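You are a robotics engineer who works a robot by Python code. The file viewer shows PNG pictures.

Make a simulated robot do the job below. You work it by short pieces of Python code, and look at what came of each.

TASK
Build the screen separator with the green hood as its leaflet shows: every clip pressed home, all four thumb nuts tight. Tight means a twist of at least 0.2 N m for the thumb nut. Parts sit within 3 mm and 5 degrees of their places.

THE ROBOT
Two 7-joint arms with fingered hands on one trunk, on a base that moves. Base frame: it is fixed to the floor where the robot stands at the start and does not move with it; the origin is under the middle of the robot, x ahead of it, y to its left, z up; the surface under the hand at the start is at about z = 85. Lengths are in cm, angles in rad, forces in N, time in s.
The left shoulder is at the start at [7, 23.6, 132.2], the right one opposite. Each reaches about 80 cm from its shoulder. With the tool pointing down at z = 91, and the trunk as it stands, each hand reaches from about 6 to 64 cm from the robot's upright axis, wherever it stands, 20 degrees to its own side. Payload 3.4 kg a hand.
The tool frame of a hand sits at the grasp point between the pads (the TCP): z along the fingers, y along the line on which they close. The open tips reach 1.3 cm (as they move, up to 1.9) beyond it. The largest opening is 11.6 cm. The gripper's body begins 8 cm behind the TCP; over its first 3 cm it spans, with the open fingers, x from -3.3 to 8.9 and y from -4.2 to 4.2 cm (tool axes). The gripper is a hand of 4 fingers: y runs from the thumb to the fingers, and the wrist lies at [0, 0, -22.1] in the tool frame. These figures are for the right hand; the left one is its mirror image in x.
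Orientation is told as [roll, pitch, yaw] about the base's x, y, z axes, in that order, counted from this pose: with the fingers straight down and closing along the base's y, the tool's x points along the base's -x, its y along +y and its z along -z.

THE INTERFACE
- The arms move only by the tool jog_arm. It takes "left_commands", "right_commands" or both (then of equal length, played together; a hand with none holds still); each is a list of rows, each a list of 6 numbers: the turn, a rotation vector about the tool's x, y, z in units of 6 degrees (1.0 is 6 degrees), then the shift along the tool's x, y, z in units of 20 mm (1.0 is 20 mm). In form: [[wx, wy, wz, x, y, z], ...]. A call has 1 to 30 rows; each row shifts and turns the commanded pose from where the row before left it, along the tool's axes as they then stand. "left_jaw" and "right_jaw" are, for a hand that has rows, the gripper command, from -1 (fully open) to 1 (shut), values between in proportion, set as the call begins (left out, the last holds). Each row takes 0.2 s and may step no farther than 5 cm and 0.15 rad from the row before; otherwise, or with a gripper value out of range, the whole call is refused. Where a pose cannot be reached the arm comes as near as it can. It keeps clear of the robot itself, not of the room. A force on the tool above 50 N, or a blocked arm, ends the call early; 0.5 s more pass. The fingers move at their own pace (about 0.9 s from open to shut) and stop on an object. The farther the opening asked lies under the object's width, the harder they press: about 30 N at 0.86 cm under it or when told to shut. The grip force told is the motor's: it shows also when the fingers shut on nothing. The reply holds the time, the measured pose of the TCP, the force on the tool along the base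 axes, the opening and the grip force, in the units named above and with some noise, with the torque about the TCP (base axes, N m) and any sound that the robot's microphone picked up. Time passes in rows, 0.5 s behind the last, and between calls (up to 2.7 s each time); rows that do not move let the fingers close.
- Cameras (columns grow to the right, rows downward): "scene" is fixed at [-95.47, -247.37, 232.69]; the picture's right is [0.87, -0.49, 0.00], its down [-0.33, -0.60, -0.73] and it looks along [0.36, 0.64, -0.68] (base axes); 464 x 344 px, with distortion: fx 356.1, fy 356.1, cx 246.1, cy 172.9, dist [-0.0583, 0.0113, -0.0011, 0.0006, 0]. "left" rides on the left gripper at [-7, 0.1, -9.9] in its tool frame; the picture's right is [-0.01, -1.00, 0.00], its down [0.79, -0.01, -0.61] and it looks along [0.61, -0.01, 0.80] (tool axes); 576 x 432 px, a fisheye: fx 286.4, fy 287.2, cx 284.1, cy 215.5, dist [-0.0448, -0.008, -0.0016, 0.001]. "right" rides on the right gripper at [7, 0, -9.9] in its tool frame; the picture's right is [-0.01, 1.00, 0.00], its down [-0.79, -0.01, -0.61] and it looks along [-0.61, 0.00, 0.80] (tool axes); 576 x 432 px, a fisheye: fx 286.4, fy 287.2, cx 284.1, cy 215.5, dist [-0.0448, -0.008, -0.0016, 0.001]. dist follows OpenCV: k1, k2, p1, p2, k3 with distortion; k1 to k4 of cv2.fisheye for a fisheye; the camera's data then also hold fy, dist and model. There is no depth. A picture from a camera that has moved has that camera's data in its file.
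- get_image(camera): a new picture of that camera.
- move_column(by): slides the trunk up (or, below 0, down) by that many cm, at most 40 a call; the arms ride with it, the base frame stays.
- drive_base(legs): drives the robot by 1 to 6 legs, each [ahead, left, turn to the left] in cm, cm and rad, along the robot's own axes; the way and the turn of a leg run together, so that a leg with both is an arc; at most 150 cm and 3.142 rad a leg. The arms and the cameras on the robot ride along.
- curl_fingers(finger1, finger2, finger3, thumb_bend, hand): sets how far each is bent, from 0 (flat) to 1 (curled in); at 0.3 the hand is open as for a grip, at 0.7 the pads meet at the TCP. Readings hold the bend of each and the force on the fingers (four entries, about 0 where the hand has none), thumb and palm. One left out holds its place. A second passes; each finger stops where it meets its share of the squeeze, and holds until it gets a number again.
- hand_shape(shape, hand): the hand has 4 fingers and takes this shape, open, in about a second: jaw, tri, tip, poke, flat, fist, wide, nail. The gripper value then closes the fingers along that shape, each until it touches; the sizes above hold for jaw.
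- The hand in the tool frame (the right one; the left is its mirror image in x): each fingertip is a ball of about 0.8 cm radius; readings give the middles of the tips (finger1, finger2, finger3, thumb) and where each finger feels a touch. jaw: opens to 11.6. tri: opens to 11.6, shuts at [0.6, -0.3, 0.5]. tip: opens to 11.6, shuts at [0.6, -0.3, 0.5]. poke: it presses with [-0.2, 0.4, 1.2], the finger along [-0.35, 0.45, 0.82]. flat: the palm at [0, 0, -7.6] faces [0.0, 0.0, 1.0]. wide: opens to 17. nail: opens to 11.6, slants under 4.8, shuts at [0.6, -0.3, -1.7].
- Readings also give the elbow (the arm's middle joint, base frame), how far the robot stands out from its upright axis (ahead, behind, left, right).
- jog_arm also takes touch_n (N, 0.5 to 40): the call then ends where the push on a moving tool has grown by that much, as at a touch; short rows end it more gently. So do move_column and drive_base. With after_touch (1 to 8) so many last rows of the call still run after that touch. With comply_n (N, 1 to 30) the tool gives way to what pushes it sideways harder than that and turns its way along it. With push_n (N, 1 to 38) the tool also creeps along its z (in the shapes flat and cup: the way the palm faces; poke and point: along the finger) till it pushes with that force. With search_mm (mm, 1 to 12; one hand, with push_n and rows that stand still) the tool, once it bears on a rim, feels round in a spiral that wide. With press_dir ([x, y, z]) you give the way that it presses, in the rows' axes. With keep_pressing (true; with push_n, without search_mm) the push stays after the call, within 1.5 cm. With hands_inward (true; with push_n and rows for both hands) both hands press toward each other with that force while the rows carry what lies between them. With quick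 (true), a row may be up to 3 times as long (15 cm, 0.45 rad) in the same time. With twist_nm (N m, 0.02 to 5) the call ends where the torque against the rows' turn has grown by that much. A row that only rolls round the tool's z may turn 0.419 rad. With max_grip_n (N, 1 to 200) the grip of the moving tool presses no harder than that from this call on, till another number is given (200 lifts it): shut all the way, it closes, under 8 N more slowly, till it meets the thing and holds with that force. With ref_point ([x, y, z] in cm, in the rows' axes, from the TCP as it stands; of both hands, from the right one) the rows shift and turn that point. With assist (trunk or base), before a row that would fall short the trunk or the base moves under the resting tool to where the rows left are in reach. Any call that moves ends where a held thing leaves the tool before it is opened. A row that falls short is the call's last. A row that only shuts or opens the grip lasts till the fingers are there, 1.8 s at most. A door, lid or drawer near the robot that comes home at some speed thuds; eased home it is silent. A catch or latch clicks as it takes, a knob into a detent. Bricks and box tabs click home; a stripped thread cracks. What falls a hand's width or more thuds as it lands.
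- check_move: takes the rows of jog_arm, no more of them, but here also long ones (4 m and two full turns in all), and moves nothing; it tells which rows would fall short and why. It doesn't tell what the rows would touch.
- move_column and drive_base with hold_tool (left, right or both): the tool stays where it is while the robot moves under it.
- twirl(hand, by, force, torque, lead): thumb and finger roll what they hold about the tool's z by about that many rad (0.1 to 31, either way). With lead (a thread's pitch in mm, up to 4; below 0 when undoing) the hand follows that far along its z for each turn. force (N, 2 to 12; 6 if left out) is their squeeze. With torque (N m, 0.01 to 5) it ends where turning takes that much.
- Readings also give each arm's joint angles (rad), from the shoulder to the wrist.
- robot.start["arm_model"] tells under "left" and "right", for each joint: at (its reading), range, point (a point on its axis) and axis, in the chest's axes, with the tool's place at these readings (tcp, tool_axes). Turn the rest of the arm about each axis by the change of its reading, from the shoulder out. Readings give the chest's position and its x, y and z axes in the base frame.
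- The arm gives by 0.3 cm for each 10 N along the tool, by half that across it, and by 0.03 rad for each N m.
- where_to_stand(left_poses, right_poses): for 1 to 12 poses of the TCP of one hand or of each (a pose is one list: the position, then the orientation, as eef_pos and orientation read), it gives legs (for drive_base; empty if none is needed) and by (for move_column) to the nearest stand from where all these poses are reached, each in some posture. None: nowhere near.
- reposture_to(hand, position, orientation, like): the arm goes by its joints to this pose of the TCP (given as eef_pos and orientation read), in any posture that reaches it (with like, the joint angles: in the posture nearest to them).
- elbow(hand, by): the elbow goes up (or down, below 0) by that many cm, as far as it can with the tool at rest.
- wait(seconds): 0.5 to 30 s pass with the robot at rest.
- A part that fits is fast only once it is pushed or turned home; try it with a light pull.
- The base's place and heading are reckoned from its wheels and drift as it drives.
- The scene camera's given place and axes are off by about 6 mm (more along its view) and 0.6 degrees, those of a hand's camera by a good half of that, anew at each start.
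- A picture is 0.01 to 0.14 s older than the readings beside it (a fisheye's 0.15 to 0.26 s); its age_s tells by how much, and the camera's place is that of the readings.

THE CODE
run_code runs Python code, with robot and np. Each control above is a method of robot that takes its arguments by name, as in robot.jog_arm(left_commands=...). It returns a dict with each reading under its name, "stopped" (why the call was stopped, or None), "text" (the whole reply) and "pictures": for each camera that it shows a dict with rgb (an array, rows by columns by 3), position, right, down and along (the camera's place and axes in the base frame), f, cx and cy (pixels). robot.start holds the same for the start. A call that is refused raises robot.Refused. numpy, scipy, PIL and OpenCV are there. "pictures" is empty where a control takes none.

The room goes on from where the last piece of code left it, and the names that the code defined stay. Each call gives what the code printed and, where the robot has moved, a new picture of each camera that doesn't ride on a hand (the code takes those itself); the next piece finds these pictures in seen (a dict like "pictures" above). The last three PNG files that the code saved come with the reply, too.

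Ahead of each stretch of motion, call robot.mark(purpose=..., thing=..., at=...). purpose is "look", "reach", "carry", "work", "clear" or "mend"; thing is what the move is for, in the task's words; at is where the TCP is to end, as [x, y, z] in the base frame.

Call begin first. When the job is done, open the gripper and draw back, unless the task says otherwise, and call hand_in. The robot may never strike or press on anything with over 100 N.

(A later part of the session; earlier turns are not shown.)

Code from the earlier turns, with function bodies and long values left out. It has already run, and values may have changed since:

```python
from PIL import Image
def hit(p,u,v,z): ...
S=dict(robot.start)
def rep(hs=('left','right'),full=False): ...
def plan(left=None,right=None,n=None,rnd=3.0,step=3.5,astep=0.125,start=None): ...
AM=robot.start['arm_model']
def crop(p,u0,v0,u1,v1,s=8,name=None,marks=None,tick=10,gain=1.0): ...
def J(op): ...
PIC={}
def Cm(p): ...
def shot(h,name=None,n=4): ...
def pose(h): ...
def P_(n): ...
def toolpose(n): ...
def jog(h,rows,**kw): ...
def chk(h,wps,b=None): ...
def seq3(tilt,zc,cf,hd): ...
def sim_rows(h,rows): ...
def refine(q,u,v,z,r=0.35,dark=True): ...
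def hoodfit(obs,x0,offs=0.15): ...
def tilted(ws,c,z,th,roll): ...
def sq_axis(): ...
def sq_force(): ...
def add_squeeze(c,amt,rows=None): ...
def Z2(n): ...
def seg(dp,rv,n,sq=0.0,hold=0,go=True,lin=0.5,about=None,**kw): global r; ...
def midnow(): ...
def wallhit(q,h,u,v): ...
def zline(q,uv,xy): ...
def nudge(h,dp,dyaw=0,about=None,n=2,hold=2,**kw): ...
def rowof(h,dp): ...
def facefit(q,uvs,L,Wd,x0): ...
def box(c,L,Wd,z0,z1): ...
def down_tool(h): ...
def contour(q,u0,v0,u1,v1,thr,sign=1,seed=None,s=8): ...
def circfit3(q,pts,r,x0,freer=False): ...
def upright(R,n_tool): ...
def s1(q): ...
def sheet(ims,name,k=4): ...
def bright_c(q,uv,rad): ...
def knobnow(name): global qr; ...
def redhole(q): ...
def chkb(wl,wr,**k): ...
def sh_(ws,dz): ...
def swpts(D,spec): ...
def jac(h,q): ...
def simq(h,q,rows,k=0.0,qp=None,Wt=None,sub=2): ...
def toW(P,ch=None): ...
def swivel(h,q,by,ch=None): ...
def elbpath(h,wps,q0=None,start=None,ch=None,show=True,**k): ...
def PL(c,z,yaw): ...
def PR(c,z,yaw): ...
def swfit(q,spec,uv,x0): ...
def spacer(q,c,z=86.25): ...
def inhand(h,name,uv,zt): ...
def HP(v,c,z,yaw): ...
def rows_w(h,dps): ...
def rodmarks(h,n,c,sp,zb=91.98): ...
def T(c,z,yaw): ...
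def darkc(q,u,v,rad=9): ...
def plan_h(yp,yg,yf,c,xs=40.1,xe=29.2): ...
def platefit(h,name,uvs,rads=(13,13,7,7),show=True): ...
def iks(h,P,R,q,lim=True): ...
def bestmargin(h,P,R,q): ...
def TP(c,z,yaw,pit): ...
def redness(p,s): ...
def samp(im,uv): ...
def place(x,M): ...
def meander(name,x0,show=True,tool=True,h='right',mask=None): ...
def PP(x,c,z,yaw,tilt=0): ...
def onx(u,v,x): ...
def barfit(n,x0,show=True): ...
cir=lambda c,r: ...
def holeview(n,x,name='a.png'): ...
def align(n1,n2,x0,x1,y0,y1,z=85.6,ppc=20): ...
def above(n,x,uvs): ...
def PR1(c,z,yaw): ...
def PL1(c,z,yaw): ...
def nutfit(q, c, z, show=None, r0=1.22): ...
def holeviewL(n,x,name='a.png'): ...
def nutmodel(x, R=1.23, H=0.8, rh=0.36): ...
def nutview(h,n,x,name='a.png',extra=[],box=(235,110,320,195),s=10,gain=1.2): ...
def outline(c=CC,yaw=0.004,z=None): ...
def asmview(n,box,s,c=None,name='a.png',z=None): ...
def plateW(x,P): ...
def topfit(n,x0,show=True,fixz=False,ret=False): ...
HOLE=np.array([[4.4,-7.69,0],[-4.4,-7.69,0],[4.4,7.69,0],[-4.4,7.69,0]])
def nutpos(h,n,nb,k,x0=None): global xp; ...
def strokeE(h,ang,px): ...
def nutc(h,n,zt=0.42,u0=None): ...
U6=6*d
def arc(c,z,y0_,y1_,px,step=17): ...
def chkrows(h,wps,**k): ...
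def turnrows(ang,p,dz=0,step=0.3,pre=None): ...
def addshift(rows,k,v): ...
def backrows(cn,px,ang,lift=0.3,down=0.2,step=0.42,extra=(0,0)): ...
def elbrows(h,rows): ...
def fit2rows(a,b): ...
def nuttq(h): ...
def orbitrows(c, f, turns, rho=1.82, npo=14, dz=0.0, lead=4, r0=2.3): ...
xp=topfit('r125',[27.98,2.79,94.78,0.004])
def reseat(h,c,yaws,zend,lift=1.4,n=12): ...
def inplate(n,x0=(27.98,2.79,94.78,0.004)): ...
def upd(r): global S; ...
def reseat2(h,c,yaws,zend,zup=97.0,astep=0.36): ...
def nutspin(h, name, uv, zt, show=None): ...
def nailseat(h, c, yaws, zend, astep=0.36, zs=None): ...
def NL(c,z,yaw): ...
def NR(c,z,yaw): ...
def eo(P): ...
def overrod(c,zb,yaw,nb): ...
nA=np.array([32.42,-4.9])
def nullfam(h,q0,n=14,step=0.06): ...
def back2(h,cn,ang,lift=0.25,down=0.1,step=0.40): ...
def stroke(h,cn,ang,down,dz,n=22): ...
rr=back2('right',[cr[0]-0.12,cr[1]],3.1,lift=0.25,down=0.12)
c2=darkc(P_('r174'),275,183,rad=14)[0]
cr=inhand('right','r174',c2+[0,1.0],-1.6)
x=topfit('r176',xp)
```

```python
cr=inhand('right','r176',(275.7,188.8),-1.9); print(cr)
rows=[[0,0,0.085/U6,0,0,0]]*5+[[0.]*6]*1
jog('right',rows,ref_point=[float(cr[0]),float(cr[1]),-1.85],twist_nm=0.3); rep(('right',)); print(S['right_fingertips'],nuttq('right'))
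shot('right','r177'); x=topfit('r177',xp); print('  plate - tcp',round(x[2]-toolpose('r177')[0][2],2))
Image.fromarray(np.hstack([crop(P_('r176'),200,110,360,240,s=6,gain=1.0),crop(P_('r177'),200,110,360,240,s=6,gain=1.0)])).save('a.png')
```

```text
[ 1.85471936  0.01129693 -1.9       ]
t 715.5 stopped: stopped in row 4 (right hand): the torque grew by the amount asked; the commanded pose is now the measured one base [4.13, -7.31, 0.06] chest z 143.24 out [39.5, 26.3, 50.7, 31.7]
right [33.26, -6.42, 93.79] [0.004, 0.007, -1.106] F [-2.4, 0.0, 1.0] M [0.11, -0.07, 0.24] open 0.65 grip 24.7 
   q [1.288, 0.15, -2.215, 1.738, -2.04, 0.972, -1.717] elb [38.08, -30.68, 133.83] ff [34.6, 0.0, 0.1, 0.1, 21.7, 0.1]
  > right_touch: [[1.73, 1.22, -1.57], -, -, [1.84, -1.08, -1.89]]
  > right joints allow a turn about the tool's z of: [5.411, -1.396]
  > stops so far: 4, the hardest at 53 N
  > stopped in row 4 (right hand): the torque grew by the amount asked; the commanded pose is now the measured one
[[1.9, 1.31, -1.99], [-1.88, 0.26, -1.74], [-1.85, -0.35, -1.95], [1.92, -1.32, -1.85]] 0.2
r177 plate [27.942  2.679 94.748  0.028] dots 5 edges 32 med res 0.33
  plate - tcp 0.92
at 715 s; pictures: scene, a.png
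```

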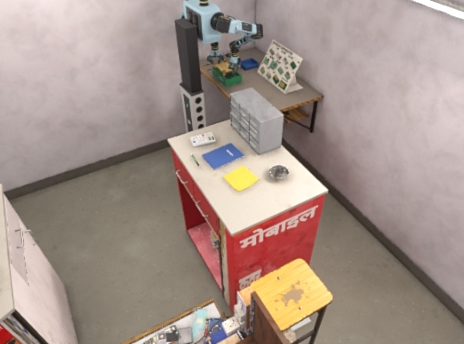

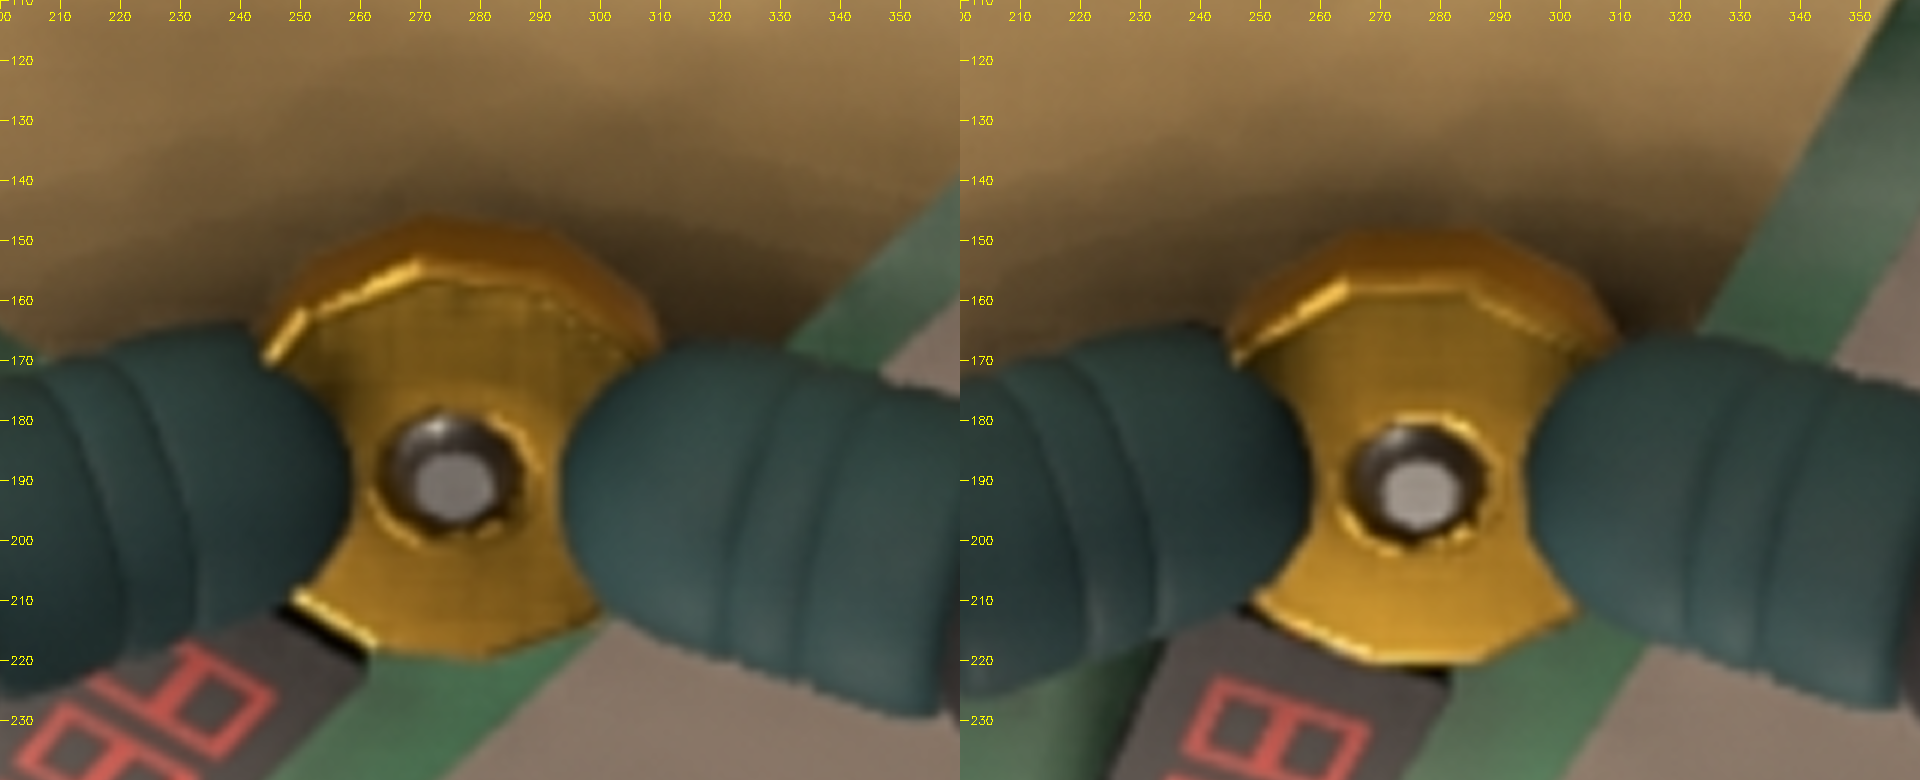

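```python
cr=inhand('right','r177',(276.7,190),-1.85); print(cr)
rows=[[0.]*6]*2+[[0,0,0.04/U6,0,0,-0.03]]*2+[[0,0,0.06/U6,0,0,0]]*2+[[0.]*6]*1
jog('right',rows,ref_point=[float(cr[0]),float(cr[1]),-1.85],twist_nm=0.25,right_jaw=1,max_grip_n=30); rep(('right',)); print(S['right_fingertips'],nuttq('right'))
shot('right','r178'); x=topfit('r178',xp); print('  plate - tcp',round(x[2]-toolpose('r178')[0][2],2))
Image.fromarray(np.hstack([crop(P_('r177'),200,110,360,240,s=6,gain=1.0),crop(P_('r178'),200,110,360,240,s=6,gain=1.0)])).save('a.png')
```

```text
[ 1.7788873   0.03915382 -1.85      ]
t 717.4 stopped: None base [4.13, -7.31, 0.06] chest z 143.17 out [39.4, 26.3, 50.7, 32.2]
right [32.82, -6.49, 93.98] [0.0, 0.008, -1.307] F [-2.5, 0.6, -0.7] M [0.0, 0.05, 0.17] open 0.63 grip 6.3 
   q [1.265, 0.173, -2.187, 1.756, -2.063, 1.005, -1.525] elb [38.14, -31.56, 133.31] ff [10.1, 0.0, 0.0, 0.0, 5.7, 0.1]
  > right_touch: [[1.77, 1.23, -1.26], -, -, [1.85, -1.18, -1.68]]
  > right joints allow a turn about the tool's z of: [5.236, -1.571]
  > stops so far: 4, the hardest at 53 N
[[1.87, 1.44, -1.86], [-1.94, 0.43, -1.75], [-1.85, -0.45, -1.84], [1.82, -1.41, -1.65]] 0.128
r178 plate [28.122  2.739 94.717  0.001] dots 10 edges 29 med res 0.19
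  plate - tcp 0.72
at 717 s; pictures: scene, a.png
```

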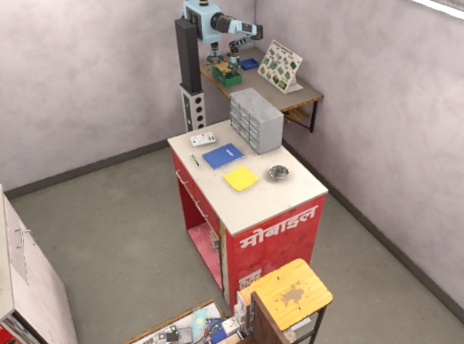

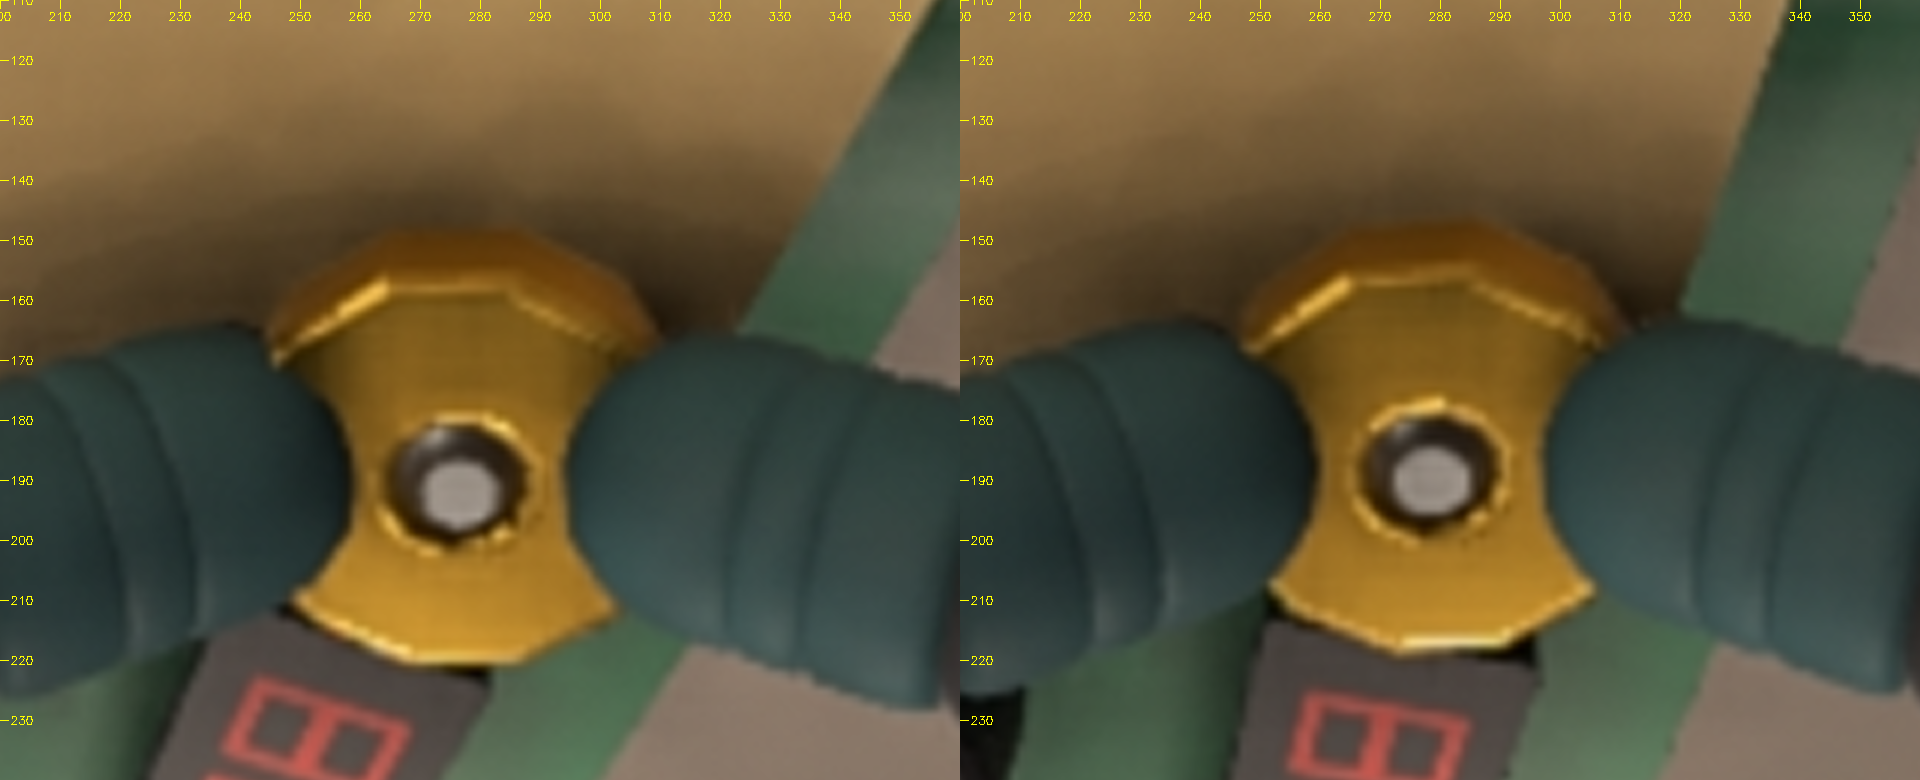

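```python
jog('right',[[0,0,0,0,0,0.03]]*2+[[0.]*6]*3,right_jaw=1,max_grip_n=26); rep(('right',)); print(S['right_fingertips'],S['right_mean force'],nuttq('right'))
shot('right','r179'); x=topfit('r179',xp); print('  plate - tcp',round(x[2]-toolpose('r179')[0][2],2))
Image.fromarray(np.hstack([crop(P_('r178'),200,110,360,240,s=6,gain=1.0),crop(P_('r179'),200,110,360,240,s=6,gain=1.0)])).save('a.png')
```

```text
t 718.7 stopped: None base [4.13, -7.31, 0.06] chest z 143.16 out [39.4, 26.3, 50.7, 32.2]
right [32.88, -6.59, 93.88] [0.0, 0.008, -1.307] F [-1.5, -0.8, -0.2] M [0.02, -0.01, 0.15] open 0.65 grip 16.4 
   q [1.262, 0.173, -2.187, 1.754, -2.068, 1.004, -1.524] elb [38.14, -31.5, 133.3] ff [13.7, 0.1, 0.1, 0.0, 13.3, 0.0]
  > right_touch: [[1.59, 1.21, -1.42], -, -, [1.91, -1.14, -1.8]]
  > right joints allow a turn about the tool's z of: [5.236, -1.571]
  > stops so far: 4, the hardest at 53 N
[[1.87, 1.44, -1.86], [-1.96, 0.25, -1.77], [-1.93, -0.45, -1.96], [1.75, -1.41, -1.82]] [-1.69, -0.13, 1.33] 0.119
r179 plate [28.065  2.784 94.682  0.006] dots 10 edges 29 med res 0.22
  plate - tcp 0.79
at 719 s; pictures: scene, a.png
```

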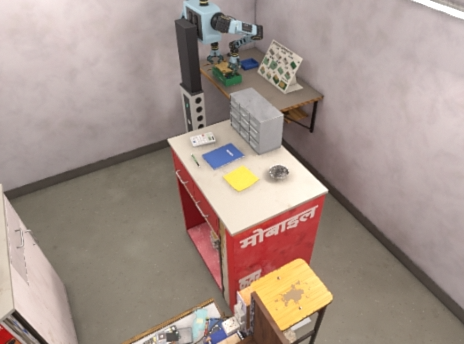

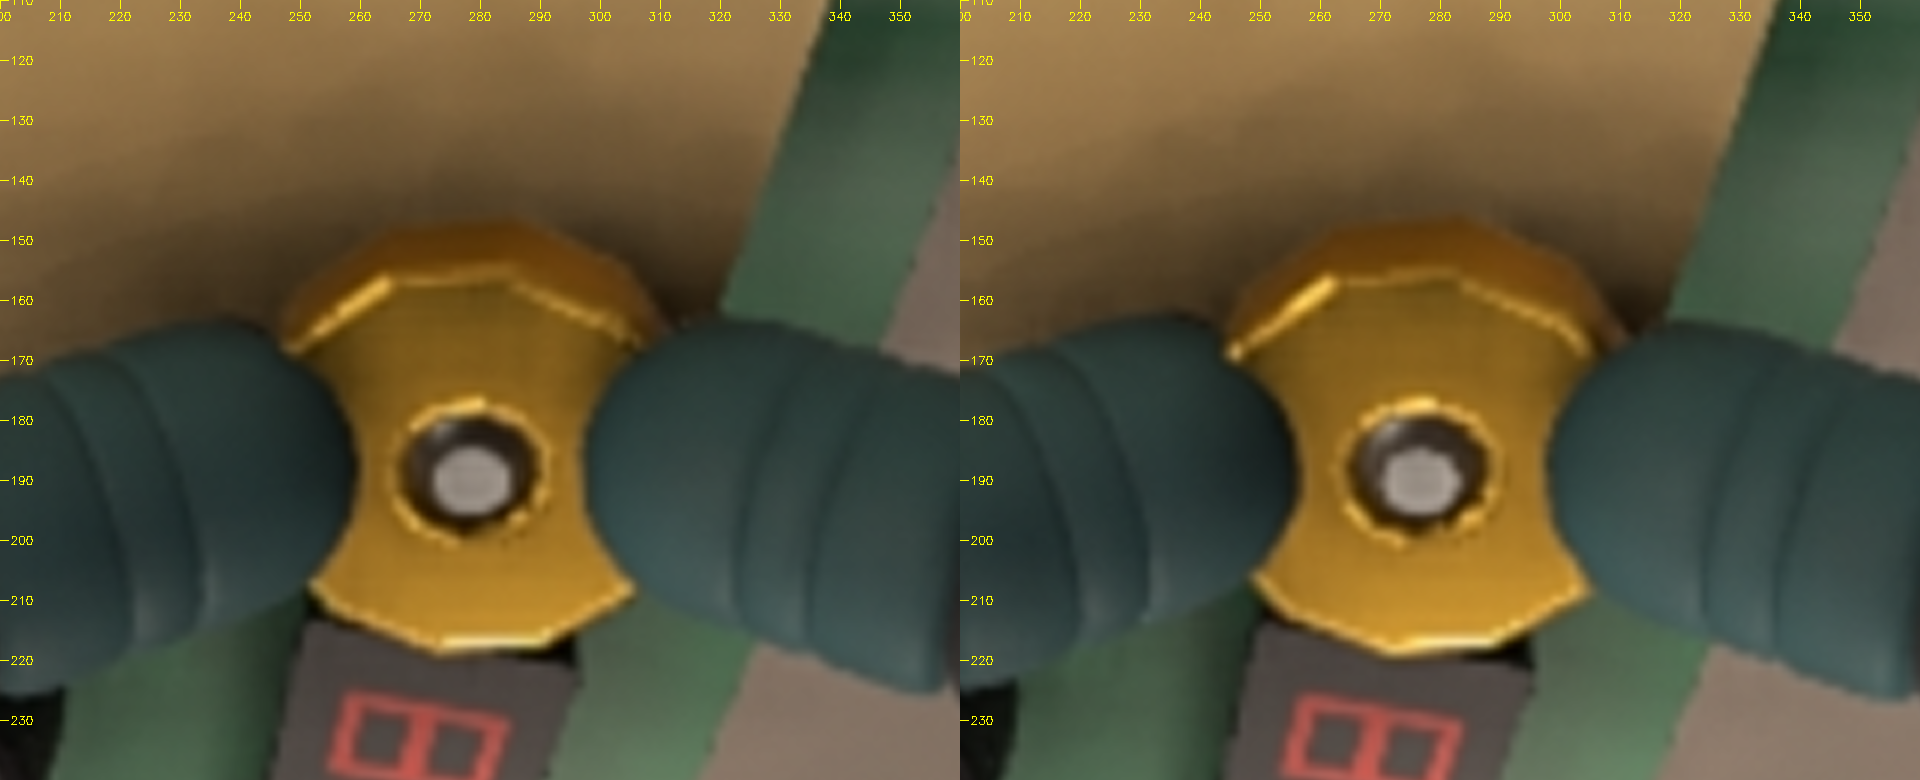

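```python
jog('right',[[0,0,0,0,0,0.02]]+[[0.]*6]*3); rep(('right',)); print(S['right_fingertips'],nuttq('right'))
if S['right_gripper_force']>21:
    rows=[[0,0,0.06/U6,0,0,0]]*4+[[0.]*6]*1
    jog('right',rows,ref_point=[1.85,0.04,-1.85],twist_nm=0.26); rep(('right',)); print(S['right_fingertips'],nuttq('right'))
shot('right','r180'); x=topfit('r180',xp); print('  plate - tcp',round(x[2]-toolpose('r180')[0][2],2))
Image.fromarray(np.hstack([crop(P_('r179'),200,110,360,240,s=6,gain=1.0),crop(P_('r180'),200,110,360,240,s=6,gain=1.0)])).save('a.png')
```

```text
t 720.0 stopped: None base [4.13, -7.31, 0.06] chest z 143.16 out [39.3, 26.3, 50.7, 32.3]
right [32.94, -6.54, 93.9] [0.002, 0.008, -1.307] F [-2.6, -0.8, 2.3] M [0.08, -0.01, 0.2] open 0.6 grip 25.9 
   q [1.262, 0.173, -2.189, 1.752, -2.07, 1.002, -1.524] elb [37.84, -31.48, 132.92] ff [24.8, 0.0, 0.0, 0.1, 22.6, 0.0]
  > right_touch: [[1.67, 1.19, -1.59], -, -, [1.83, -1.17, -1.78]]
  > right joints allow a turn about the tool's z of: [5.236, -1.571]
  > stops so far: 4, the hardest at 53 N
[[1.88, 1.39, -1.98], [-1.86, 0.17, -1.8], [-1.93, -0.45, -1.96], [1.75, -1.35, -1.8]] 0.15
t 721.9 stopped: stopped in row 5 (right hand): the held thing left the tool; the commanded pose is now the measured one base [4.13, -7.32, 0.058] chest z 143.22 out [39.0, 26.3, 50.7, 32.6]
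right [32.11, -6.42, 94.23] [-0.002, 0.011, -1.534] F [-5.0, 1.5, 3.9] M [0.04, -0.06, 0.16] open 0.0 grip 25.6 
   q [1.227, 0.19, -2.15, 1.773, -2.1, 1.045, -1.29] elb [37.77, -31.95, 132.75] ff [0.0, 0.0, 0.0, 0.1, 114.5, 0.0]
  > right_touch: [-, -, -, [1.86, -0.3, -1.38]]
  > right joints allow a turn about the tool's z of: [5.061, -1.92]
  > stops so far: 4, the hardest at 53 N
  > stopped in row 5 (right hand): the held thing left the tool; the commanded pose is now the measured one
[[1.89, 0.28, -2.63], [-1.93, 0.31, -1.7], [-1.89, -0.29, -1.81], [1.88, -0.63, -2.14]] 0.068
r180 plate [28.119  2.623 94.804  0.008] dots 16 edges 23 med res 0.08
  plate - tcp 0.57
at 722 s; pictures: scene, a.png
```

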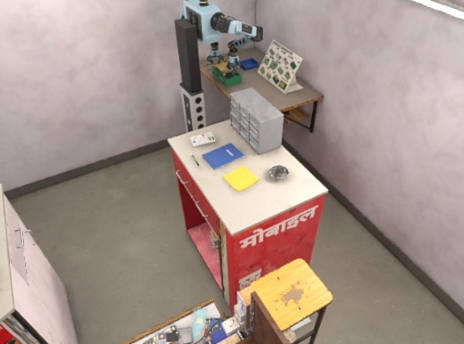

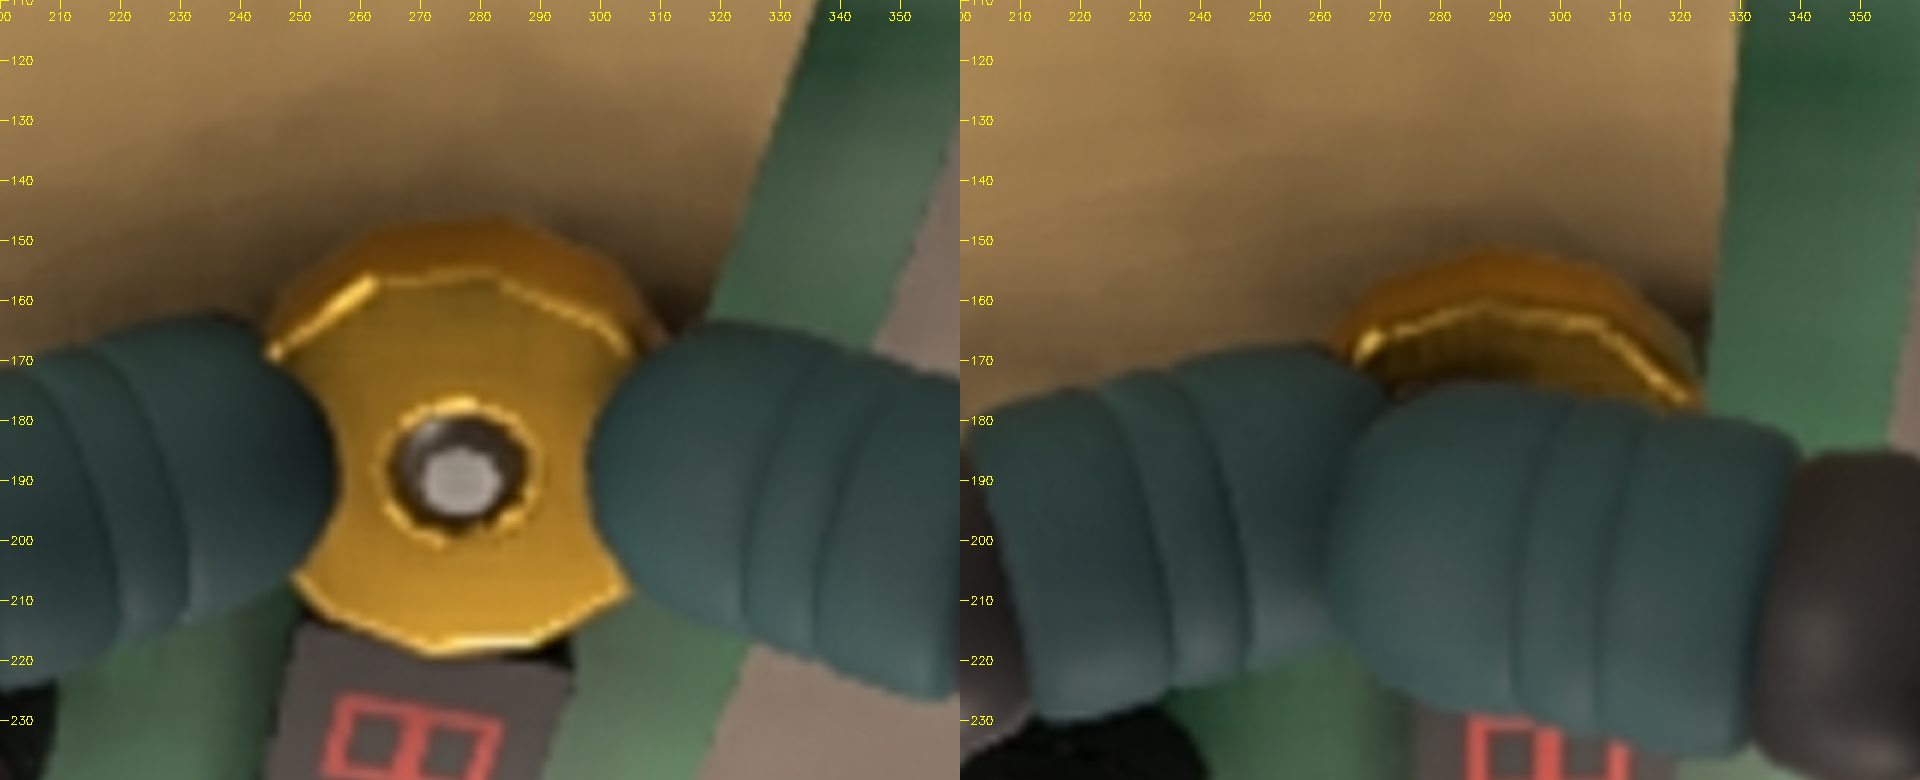

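```python
robot.mark(purpose="mend",thing="grip on thumb nut on rod A",at=[32.1,-6.4,94.2])
jog('right',[[0.]*6]*3,right_jaw=J(3.8),max_grip_n=15); rep(); print(S['right_fingertips'])
shot('right','r181'); x=topfit('r181',xp); print('  plate - tcp',round(x[2]-toolpose('r181')[0][2],2))
shot('left','l154')
Image.fromarray(crop(P_('r181'),200,110,360,240,s=6,gain=1.0)).save('a.png')
Image.fromarray(PIC['r181'][2]['rgb']).resize((1152,864),Image.LANCZOS).save('b.png')
```

```text
t 724.3 stopped: None base [4.14, -7.31, 0.06] chest z 143.14 out [39.1, 26.3, 50.7, 32.6]
left [24.38, 12.23, 94.01] [-0.001, -0.006, -2.014] F [0.3, -0.4, 0.4] M [0.02, 0.04, -0.05] open 3.43 grip 0.0 
   q [-0.164, 0.881, -0.869, 2.215, 0.384, -1.395, 0.543] elb [7.25, 36.28, 124.06] ff [0.1, 0.0, 0.0, 0.0, 0.1, 0.1]
right [32.07, -6.42, 94.24] [-0.002, 0.009, -1.534] F [0.2, -0.9, -0.2] M [-0.01, 0.0, 0.01] open 3.79 grip 0.1 
   q [1.227, 0.19, -2.152, 1.777, -2.103, 1.047, -1.286] elb [37.77, -31.95, 132.75] ff [0.1, 0.1, 0.0, 0.0, 0.0, 0.0]
  > right joints allow a turn about the tool's z of: [4.887, -1.92]
  > stops so far: 4, the hardest at 53 N
[[1.9, 2.64, -1.59], [-1.91, 2.61, -1.63], [-1.89, -2.56, -1.6], [1.9, -2.63, -1.54]]
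r181 plate [28.003  2.627 94.775  0.005] dots 17 edges 27 med res 0.09
  plate - tcp 0.53
at 724 s; pictures: scene, a.png, b.png
```

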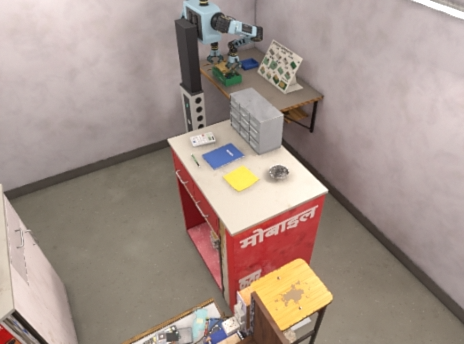

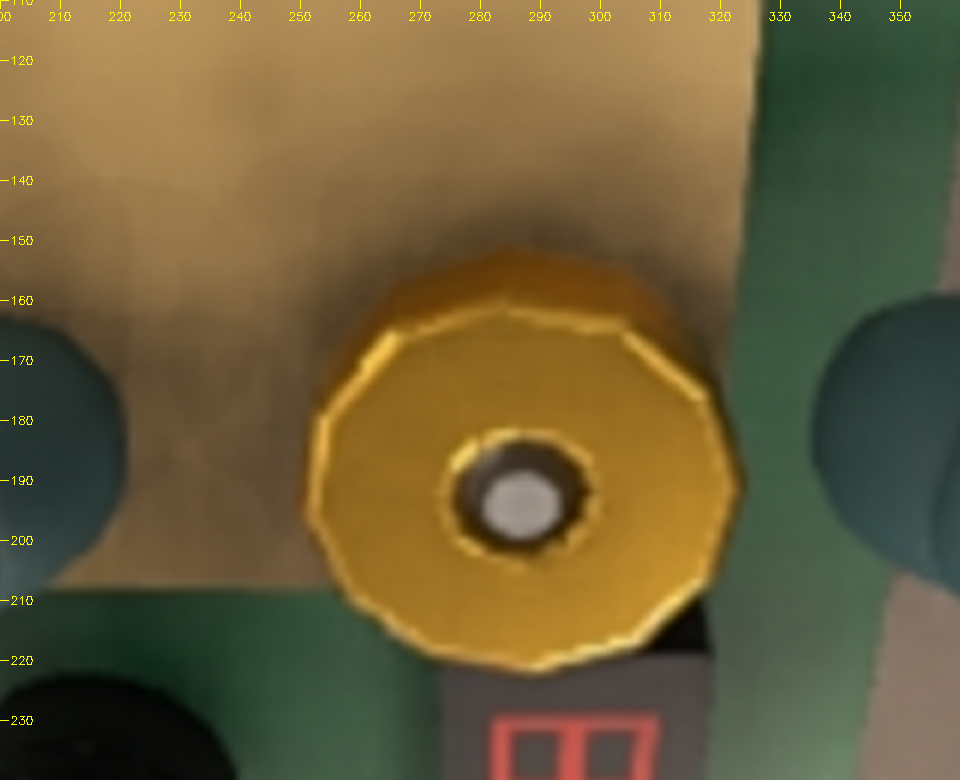

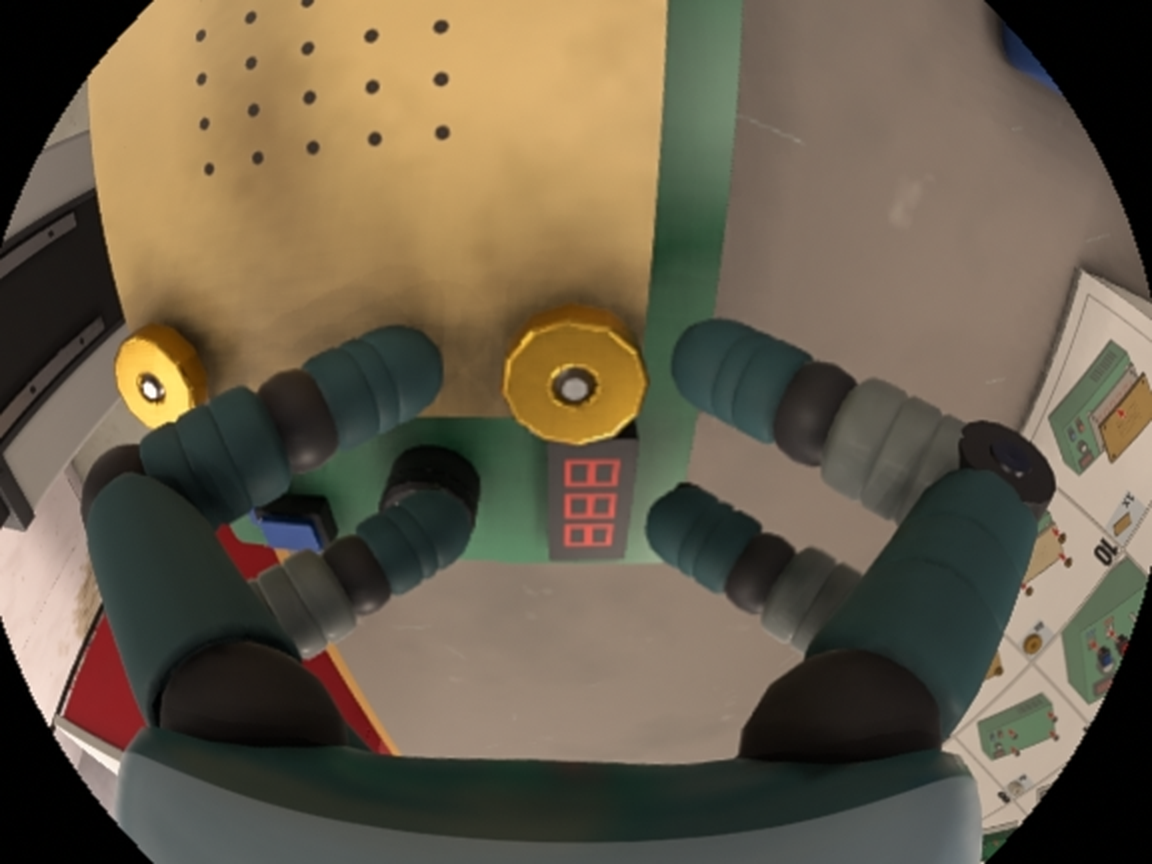

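```python
def SP(c,z,az,tilt,h='right',back=0.0):
    # side pinch with the lower finger pair: hand points along azimuth az (deg), tilt from the vertical, camera up
    a=np.radians(az); t=np.radians(tilt); e=np.array([np.cos(a),np.sin(a),0]); zt=e*np.sin(t)+np.array([0,0,-np.cos(t)]); up=e*np.cos(t)+np.array([0,0,np.sin(t)])
    xt=up if h=='right' else -up; R=np.c_[xt,np.cross(zt,xt),zt]; px=-1.9 if h=='right' else 1.9
    return (np.array([c[0],c[1],z])-R@np.array([px,0,0.47+back]),R)
p,R=pose('right'); print(R.round(2)); print(SP(nA,95.6,92,0)[1].round(2))
for az in (80,100,115):
  for tilt in (70,):
    w=[(p+[0,0,4.5],R),SP(nA,99.5,(92+az)/2,tilt/2),SP(nA,98.0,az,tilt),SP(nA,95.6,az,tilt),SP(nA,95.6,az-25,tilt)]
    print(az,tilt); q,E=elbpath('right',w); print('  elbow y min',E[:,1].min().round(1),'z min',E[:,2].min().round(1),chk('right',w))
```

```text
[[-0.04  1.   -0.  ]
 [ 1.    0.04  0.01]
 [ 0.01 -0.   -1.  ]]
[[-0.03  1.    0.  ]
 [ 1.    0.03  0.  ]
 [ 0.    0.   -1.  ]]
80 70
  elbow max y -31.8 end [  4.8 -43.3 120. ] q [-0.42  0.54 -0.78  1.82 -3.17 -0.07 -1.5 ] margin -0.31 j5
  elbow y min -49.1 z min 120.0 OK
100 70
  elbow max y -31.8 end [ 28.2 -45.9 127. ] q [ 0.81  0.73 -2.13  1.76 -1.76 -0.5  -2.22] margin 0.03 j3
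  elbow y min -45.9 z min 127.0 OK
115 70
  elbow max y -31.8 end [ 21.7 -47.3 123.6] q [ 0.39  0.79 -1.45  1.66 -0.49  0.41 -3.82] margin -0.82 j7
  elbow y min -47.3 z min 123.6 OK
at 724 s; pictures: scene
```

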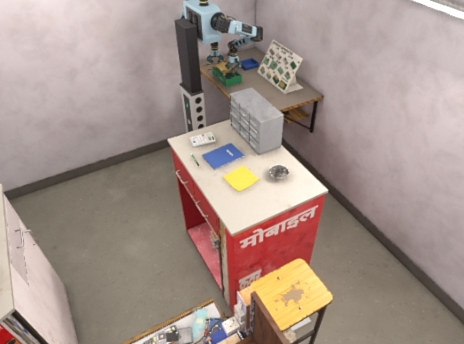

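```python
q0=np.array(S['right_joint angles']); rg=np.array(AM['right']['range'])
for az,azm in ((100,96),(105,100),(110,98),(110,104),(120,100)):
    tilt=72
    w=[(p+[0,0,4.5],R),SP(nA,100,azm,tilt/2),SP(nA,98.5,az,tilt),SP(nA,95.6,az,tilt)]
    rows=plan(right=w,astep=0.1,step=1.5)['right_commands']; Q=simq('right',q0,rows,sub=2)
    rows2=plan(right=[SP(nA,95.6,az-10,tilt),SP(nA,95.6,az-20,tilt)],start={'right':w[-1]},astep=0.06)['right_commands']; Q2=simq('right',Q[-1],rows2)
    print(az,azm,len(rows),'max step',np.abs(np.diff(Q,axis=0)).max().round(2)); print(np.vstack([Q[::4],Q[-1:],Q2[-1:]]).round(2)); print(toW([jac('right',q)[3][3] for q in (Q[-1],Q2[-1])],None).round(1))
```

```text
100 96 19 max step 0.22
[[ 1.23  0.19 -2.15  1.78 -2.1   1.05 -1.29]
 [ 1.32  0.26 -2.1   1.93 -2.07  1.07 -1.27]
 [ 1.29  0.53 -2.1   2.06 -2.24  0.69 -1.38]
 [ 1.29  0.65 -2.25  1.99 -2.16  0.1  -1.64]
 [ 1.27  0.51 -2.51  1.67 -2.27 -0.64 -1.55]
 [ 1.18  0.46 -2.51  1.53 -2.28 -0.72 -1.54]
 [ 0.89  0.69 -2.21  1.7  -1.95 -0.55 -2.01]]
[[ 35.3 -39.7 131.4]
 [ 29.7 -45.  127.7]]
105 100 19 max step 0.36
[[ 1.23  0.19 -2.15  1.78 -2.1   1.05 -1.29]
 [ 1.32  0.27 -2.1   1.93 -2.07  1.07 -1.28]
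 [ 1.3   0.52 -2.1   2.05 -2.18  0.68 -1.47]
 [ 1.51  0.45 -2.51  1.95 -1.73 -0.11 -1.92]
 [ 1.39  0.3  -2.73  1.62 -2.09 -0.82 -1.59]
 [ 1.29  0.26 -2.73  1.48 -2.11 -0.89 -1.57]
 [ 1.14  0.49 -2.54  1.67 -1.79 -0.74 -1.97]]
[[ 37.4 -35.  133.2]
 [ 34.4 -40.7 130.6]]
110 98 20 max step 0.36
[[ 1.23  0.19 -2.15  1.78 -2.1   1.05 -1.29]
 [ 1.32  0.25 -2.1   1.92 -2.06  1.08 -1.27]
 [ 1.3   0.51 -2.1   2.05 -2.21  0.71 -1.41]
 [ 1.41  0.56 -2.35  1.98 -1.9   0.09 -1.83]
 [ 1.47  0.26 -2.76  1.67 -2.1  -0.75 -1.54]
 [ 1.3   0.21 -2.77  1.41 -2.18 -0.94 -1.49]
 [ 1.3   0.21 -2.77  1.41 -2.18 -0.94 -1.49]
 [ 1.19  0.44 -2.59  1.63 -1.89 -0.76 -1.85]]
[[ 37.8 -33.5 133.5]
 [ 35.4 -39.5 131.4]]
110 104 20 max step 0.46
[[ 1.23  0.19 -2.15  1.78 -2.1   1.05 -1.29]
 [ 1.32  0.25 -2.1   1.92 -2.06  1.08 -1.28]
 [ 1.31  0.49 -2.11  2.03 -2.12  0.71 -1.52]
 [ 1.35  0.6  -2.24  1.95 -1.53  0.21 -2.29]
 [ 0.7   0.76 -1.61  1.66 -0.78  0.64 -3.46]
 [ 0.57  0.66 -1.51  1.41 -0.65  0.82 -3.7 ]
 [ 0.57  0.66 -1.51  1.41 -0.65  0.82 -3.7 ]
 [ 0.32  0.77 -1.36  1.63 -0.53  0.47 -3.82]]
[[ 25.9 -44.1 123.6]
 [ 20.5 -47.1 122.9]]
120 100 20 max step 0.68
[[ 1.23  0.19 -2.15  1.78 -2.1   1.05 -1.29]
 [ 1.32  0.26 -2.1   1.93 -2.07  1.07 -1.28]
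 [ 1.3   0.52 -2.1   2.05 -2.18  0.68 -1.46]
 [ 1.33  0.61 -2.24  1.93 -1.26  0.21 -2.56]
 [ 0.79  0.69 -1.66  1.56 -0.75  0.79 -3.49]
 [ 0.68  0.56 -1.59  1.28 -0.65  0.99 -3.71]
 [ 0.68  0.56 -1.59  1.28 -0.65  0.99 -3.71]
 [ 0.49  0.73 -1.49  1.53 -0.56  0.63 -3.77]]
[[ 28.5 -41.6 124. ]
 [ 23.8 -45.9 123.7]]
at 724 s; pictures: none, as the robot has not moved
```

```python
az,azm,tilt=97,93,72
robot.mark(purpose="reach",thing="thumb nut on rod A",at=[float(v) for v in SP(nA,95.6,az,tilt)[0]])
jog('right',rows_w('right',[[0.1,0,1.2],[0.1,0,1.8],[0.1,0,1.6]]))
upd(robot.hand_shape(shape='tip',hand='right'))
w=[SP(nA+[0,-1.2],99.8,azm,tilt/2),SP(nA,97.8,az,tilt)]
rows=plan(right=w,astep=0.1,step=1.5)['right_commands']+[[0.]*6]*3; Q=simq('right',np.array(S['right_joint angles']),rows); print(Q[::3].round(2))
t=robot.check_move(right_commands=rows)['text']; print(t[:80])
if t.startswith('every'):
    jog('right',rows,right_jaw=J(3.9)); rep(('right',)); print(S['right_fingertips'])
    shot('right','r182'); shot('left','l155'); Image.fromarray(PIC['r182'][2]['rgb']).resize((1152,864),Image.LANCZOS).save('a.png')
    Image.fromarray(PIC['l155'][2]['rgb']).resize((1152,864),Image.LANCZOS).save('b.png')
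```

```text
[[ 1.32  0.23 -2.1   1.9  -2.04  1.11 -1.28]
 [ 1.31  0.43 -2.1   2.03 -2.19  0.89 -1.3 ]
 [ 1.25  0.63 -2.11  2.09 -2.34  0.58 -1.36]
 [ 1.21  0.72 -2.19  2.   -2.34  0.13 -1.51]
 [ 1.19  0.65 -2.34  1.78 -2.38 -0.39 -1.51]
 [ 1.13  0.62 -2.35  1.66 -2.42 -0.58 -1.5 ]]
every row is in reach
right fingertips at the last pose, as now bent (base frame
t 729.9 stopped: None base [4.13, -7.31, 0.06] chest z 143.19 out [36.1, 26.3, 50.6, 45.2]
right [32.36, -4.7, 99.73] [-0.01, 1.257, -1.457] F [-0.4, 0.2, 0.5] M [0.01, -0.03, 0.0] open 3.9 grip 0.0 
   q [1.145, 0.602, -2.372, 1.66, -2.393, -0.588, -1.504] elb [33.63, -43.13, 131.27] ff [0.0, 0.0, 0.1, 0.1, 0.0, 0.0]
  > right joints allow a turn about the tool's z of: [4.538, -1.745]
  > stops so far: 4, the hardest at 53 N
[[1.93, 2.71, 0.39], [-1.88, 2.84, 0.53], [-1.87, -2.84, 0.41], [1.85, -2.81, 0.56]]
at 730 s; pictures: scene, a.png, b.png
```

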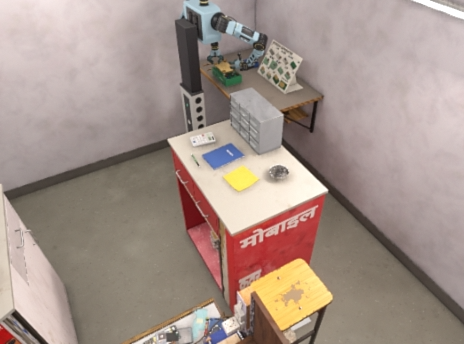

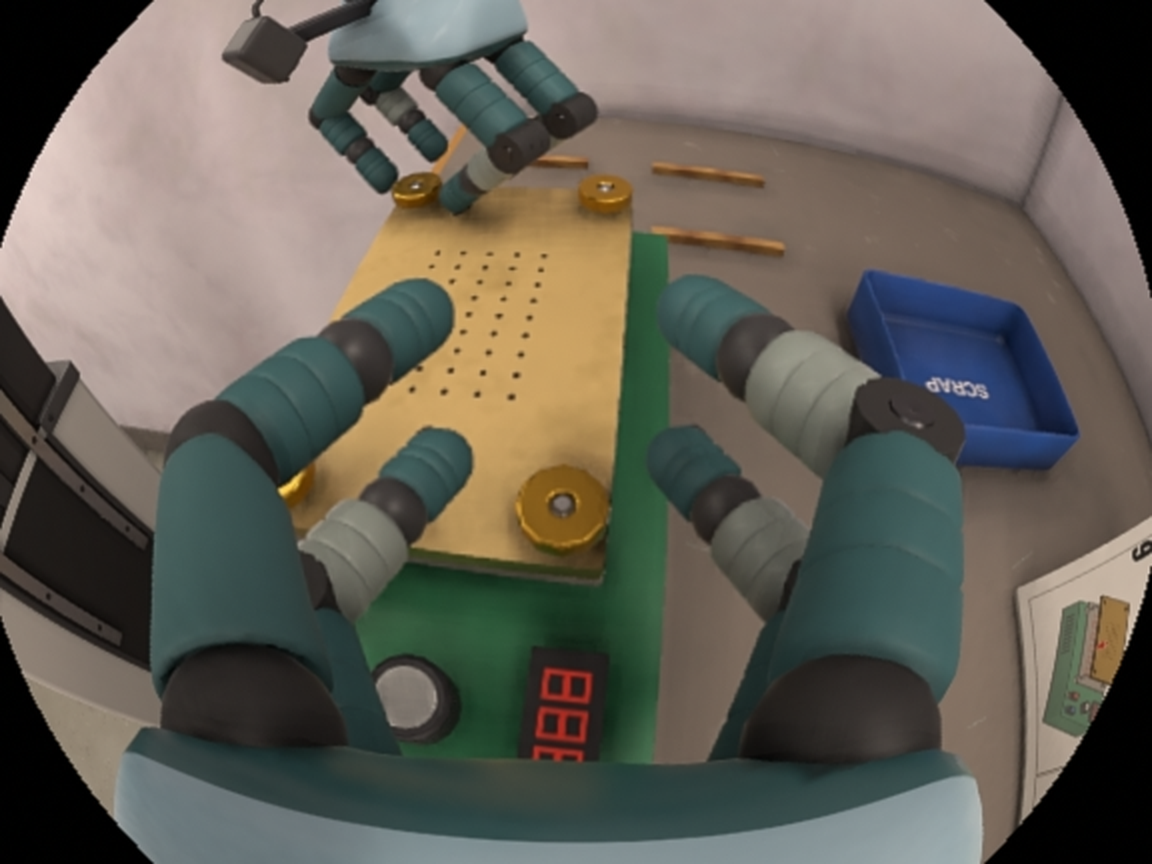

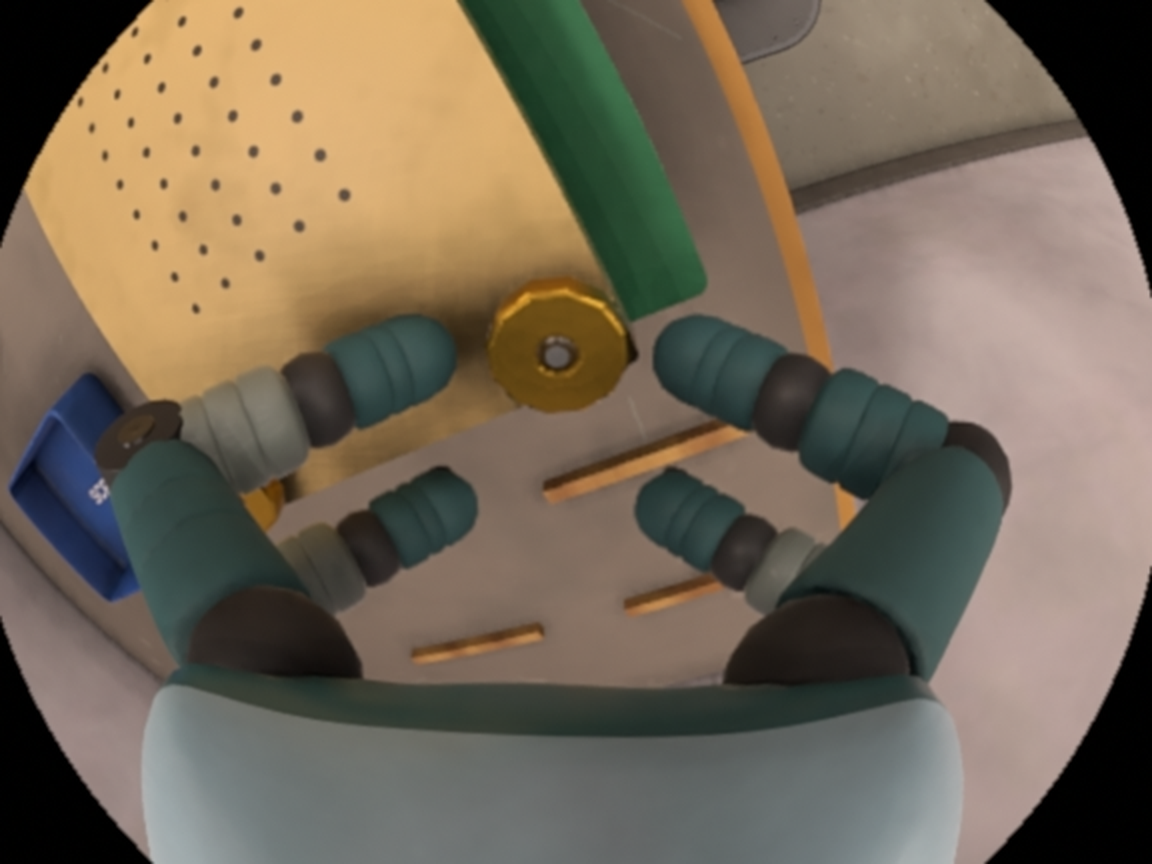

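```python
x=topfit('r182',xp); tp,tR=toolpose('r182'); hl=plateW(x,HOLE)[0]; rt=hit(P_('r182'),281.2,252.6,x[2]+0.98); pin=tp+tR@np.array([-1.88,0,0.47]); print(hl.round(2),rt.round(2),pin.round(2))
dv=np.r_[rt[:2],x[2]+0.95]-pin; print(dv)
rows=rows_w('right',[[dv[0]*0.5,dv[1]*0.5,dv[2]*0.3],[dv[0]*0.5,dv[1]*0.5,dv[2]*0.3],[0,0,dv[2]*0.25],[0,0,dv[2]*0.15]]+[[0,0,-0.08]]*4)+[[0.]*6]*3
jog('right',rows,touch_n=3); rep(('right',)); print(S['right_fingertips'])
shot('right','r183'); x=topfit('r183',x); tp,tR=toolpose('r183'); pin=tp+tR@np.array([-1.88,0,0.47]); print('pinch - hole',(pin-plateW(x,HOLE)[0]).round(2))
Image.fromarray(crop(P_('r183'),190,170,370,300,s=6,gain=1.2)).save('a.png')
```

```text
r182 plate [28.02   2.784 94.82   0.006] dots 32 edges 42 med res 0.15
[32.47 -4.88 94.82] [32.46 -4.88 95.8 ] [32.4  -4.83 97.84]
[ 0.05638906 -0.04326462 -2.06682075]
t 732.4 stopped: None base [4.13, -7.31, 0.06] chest z 143.2 out [36.0, 26.3, 50.6, 44.0]
right [32.49, -4.75, 97.44] [-0.017, 1.257, -1.468] F [-0.6, -1.4, 6.1] M [0.06, 0.14, 0.08] open 3.9 grip 0.0 
   q [1.086, 0.552, -2.37, 1.55, -2.4, -0.639, -1.494] elb [33.72, -41.79, 129.71] ff [0.0, 0.0, 0.0, 0.0, 0.0, 0.1]
  > right joints allow a turn about the tool's z of: [4.538, -1.745]
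  > stops so far: 4, the hardest at 53 N
[[1.93, 2.71, 0.39], [-1.88, 2.84, 0.53], [-1.87, -2.84, 0.41], [1.85, -2.81, 0.56]]
r183 plate [28.039  2.751 94.839  0.003] dots 32 edges 49 med res 0.14
pinch - hole [ 0.04 -0.01  0.72]
at 732 s; pictures: scene, a.png
```

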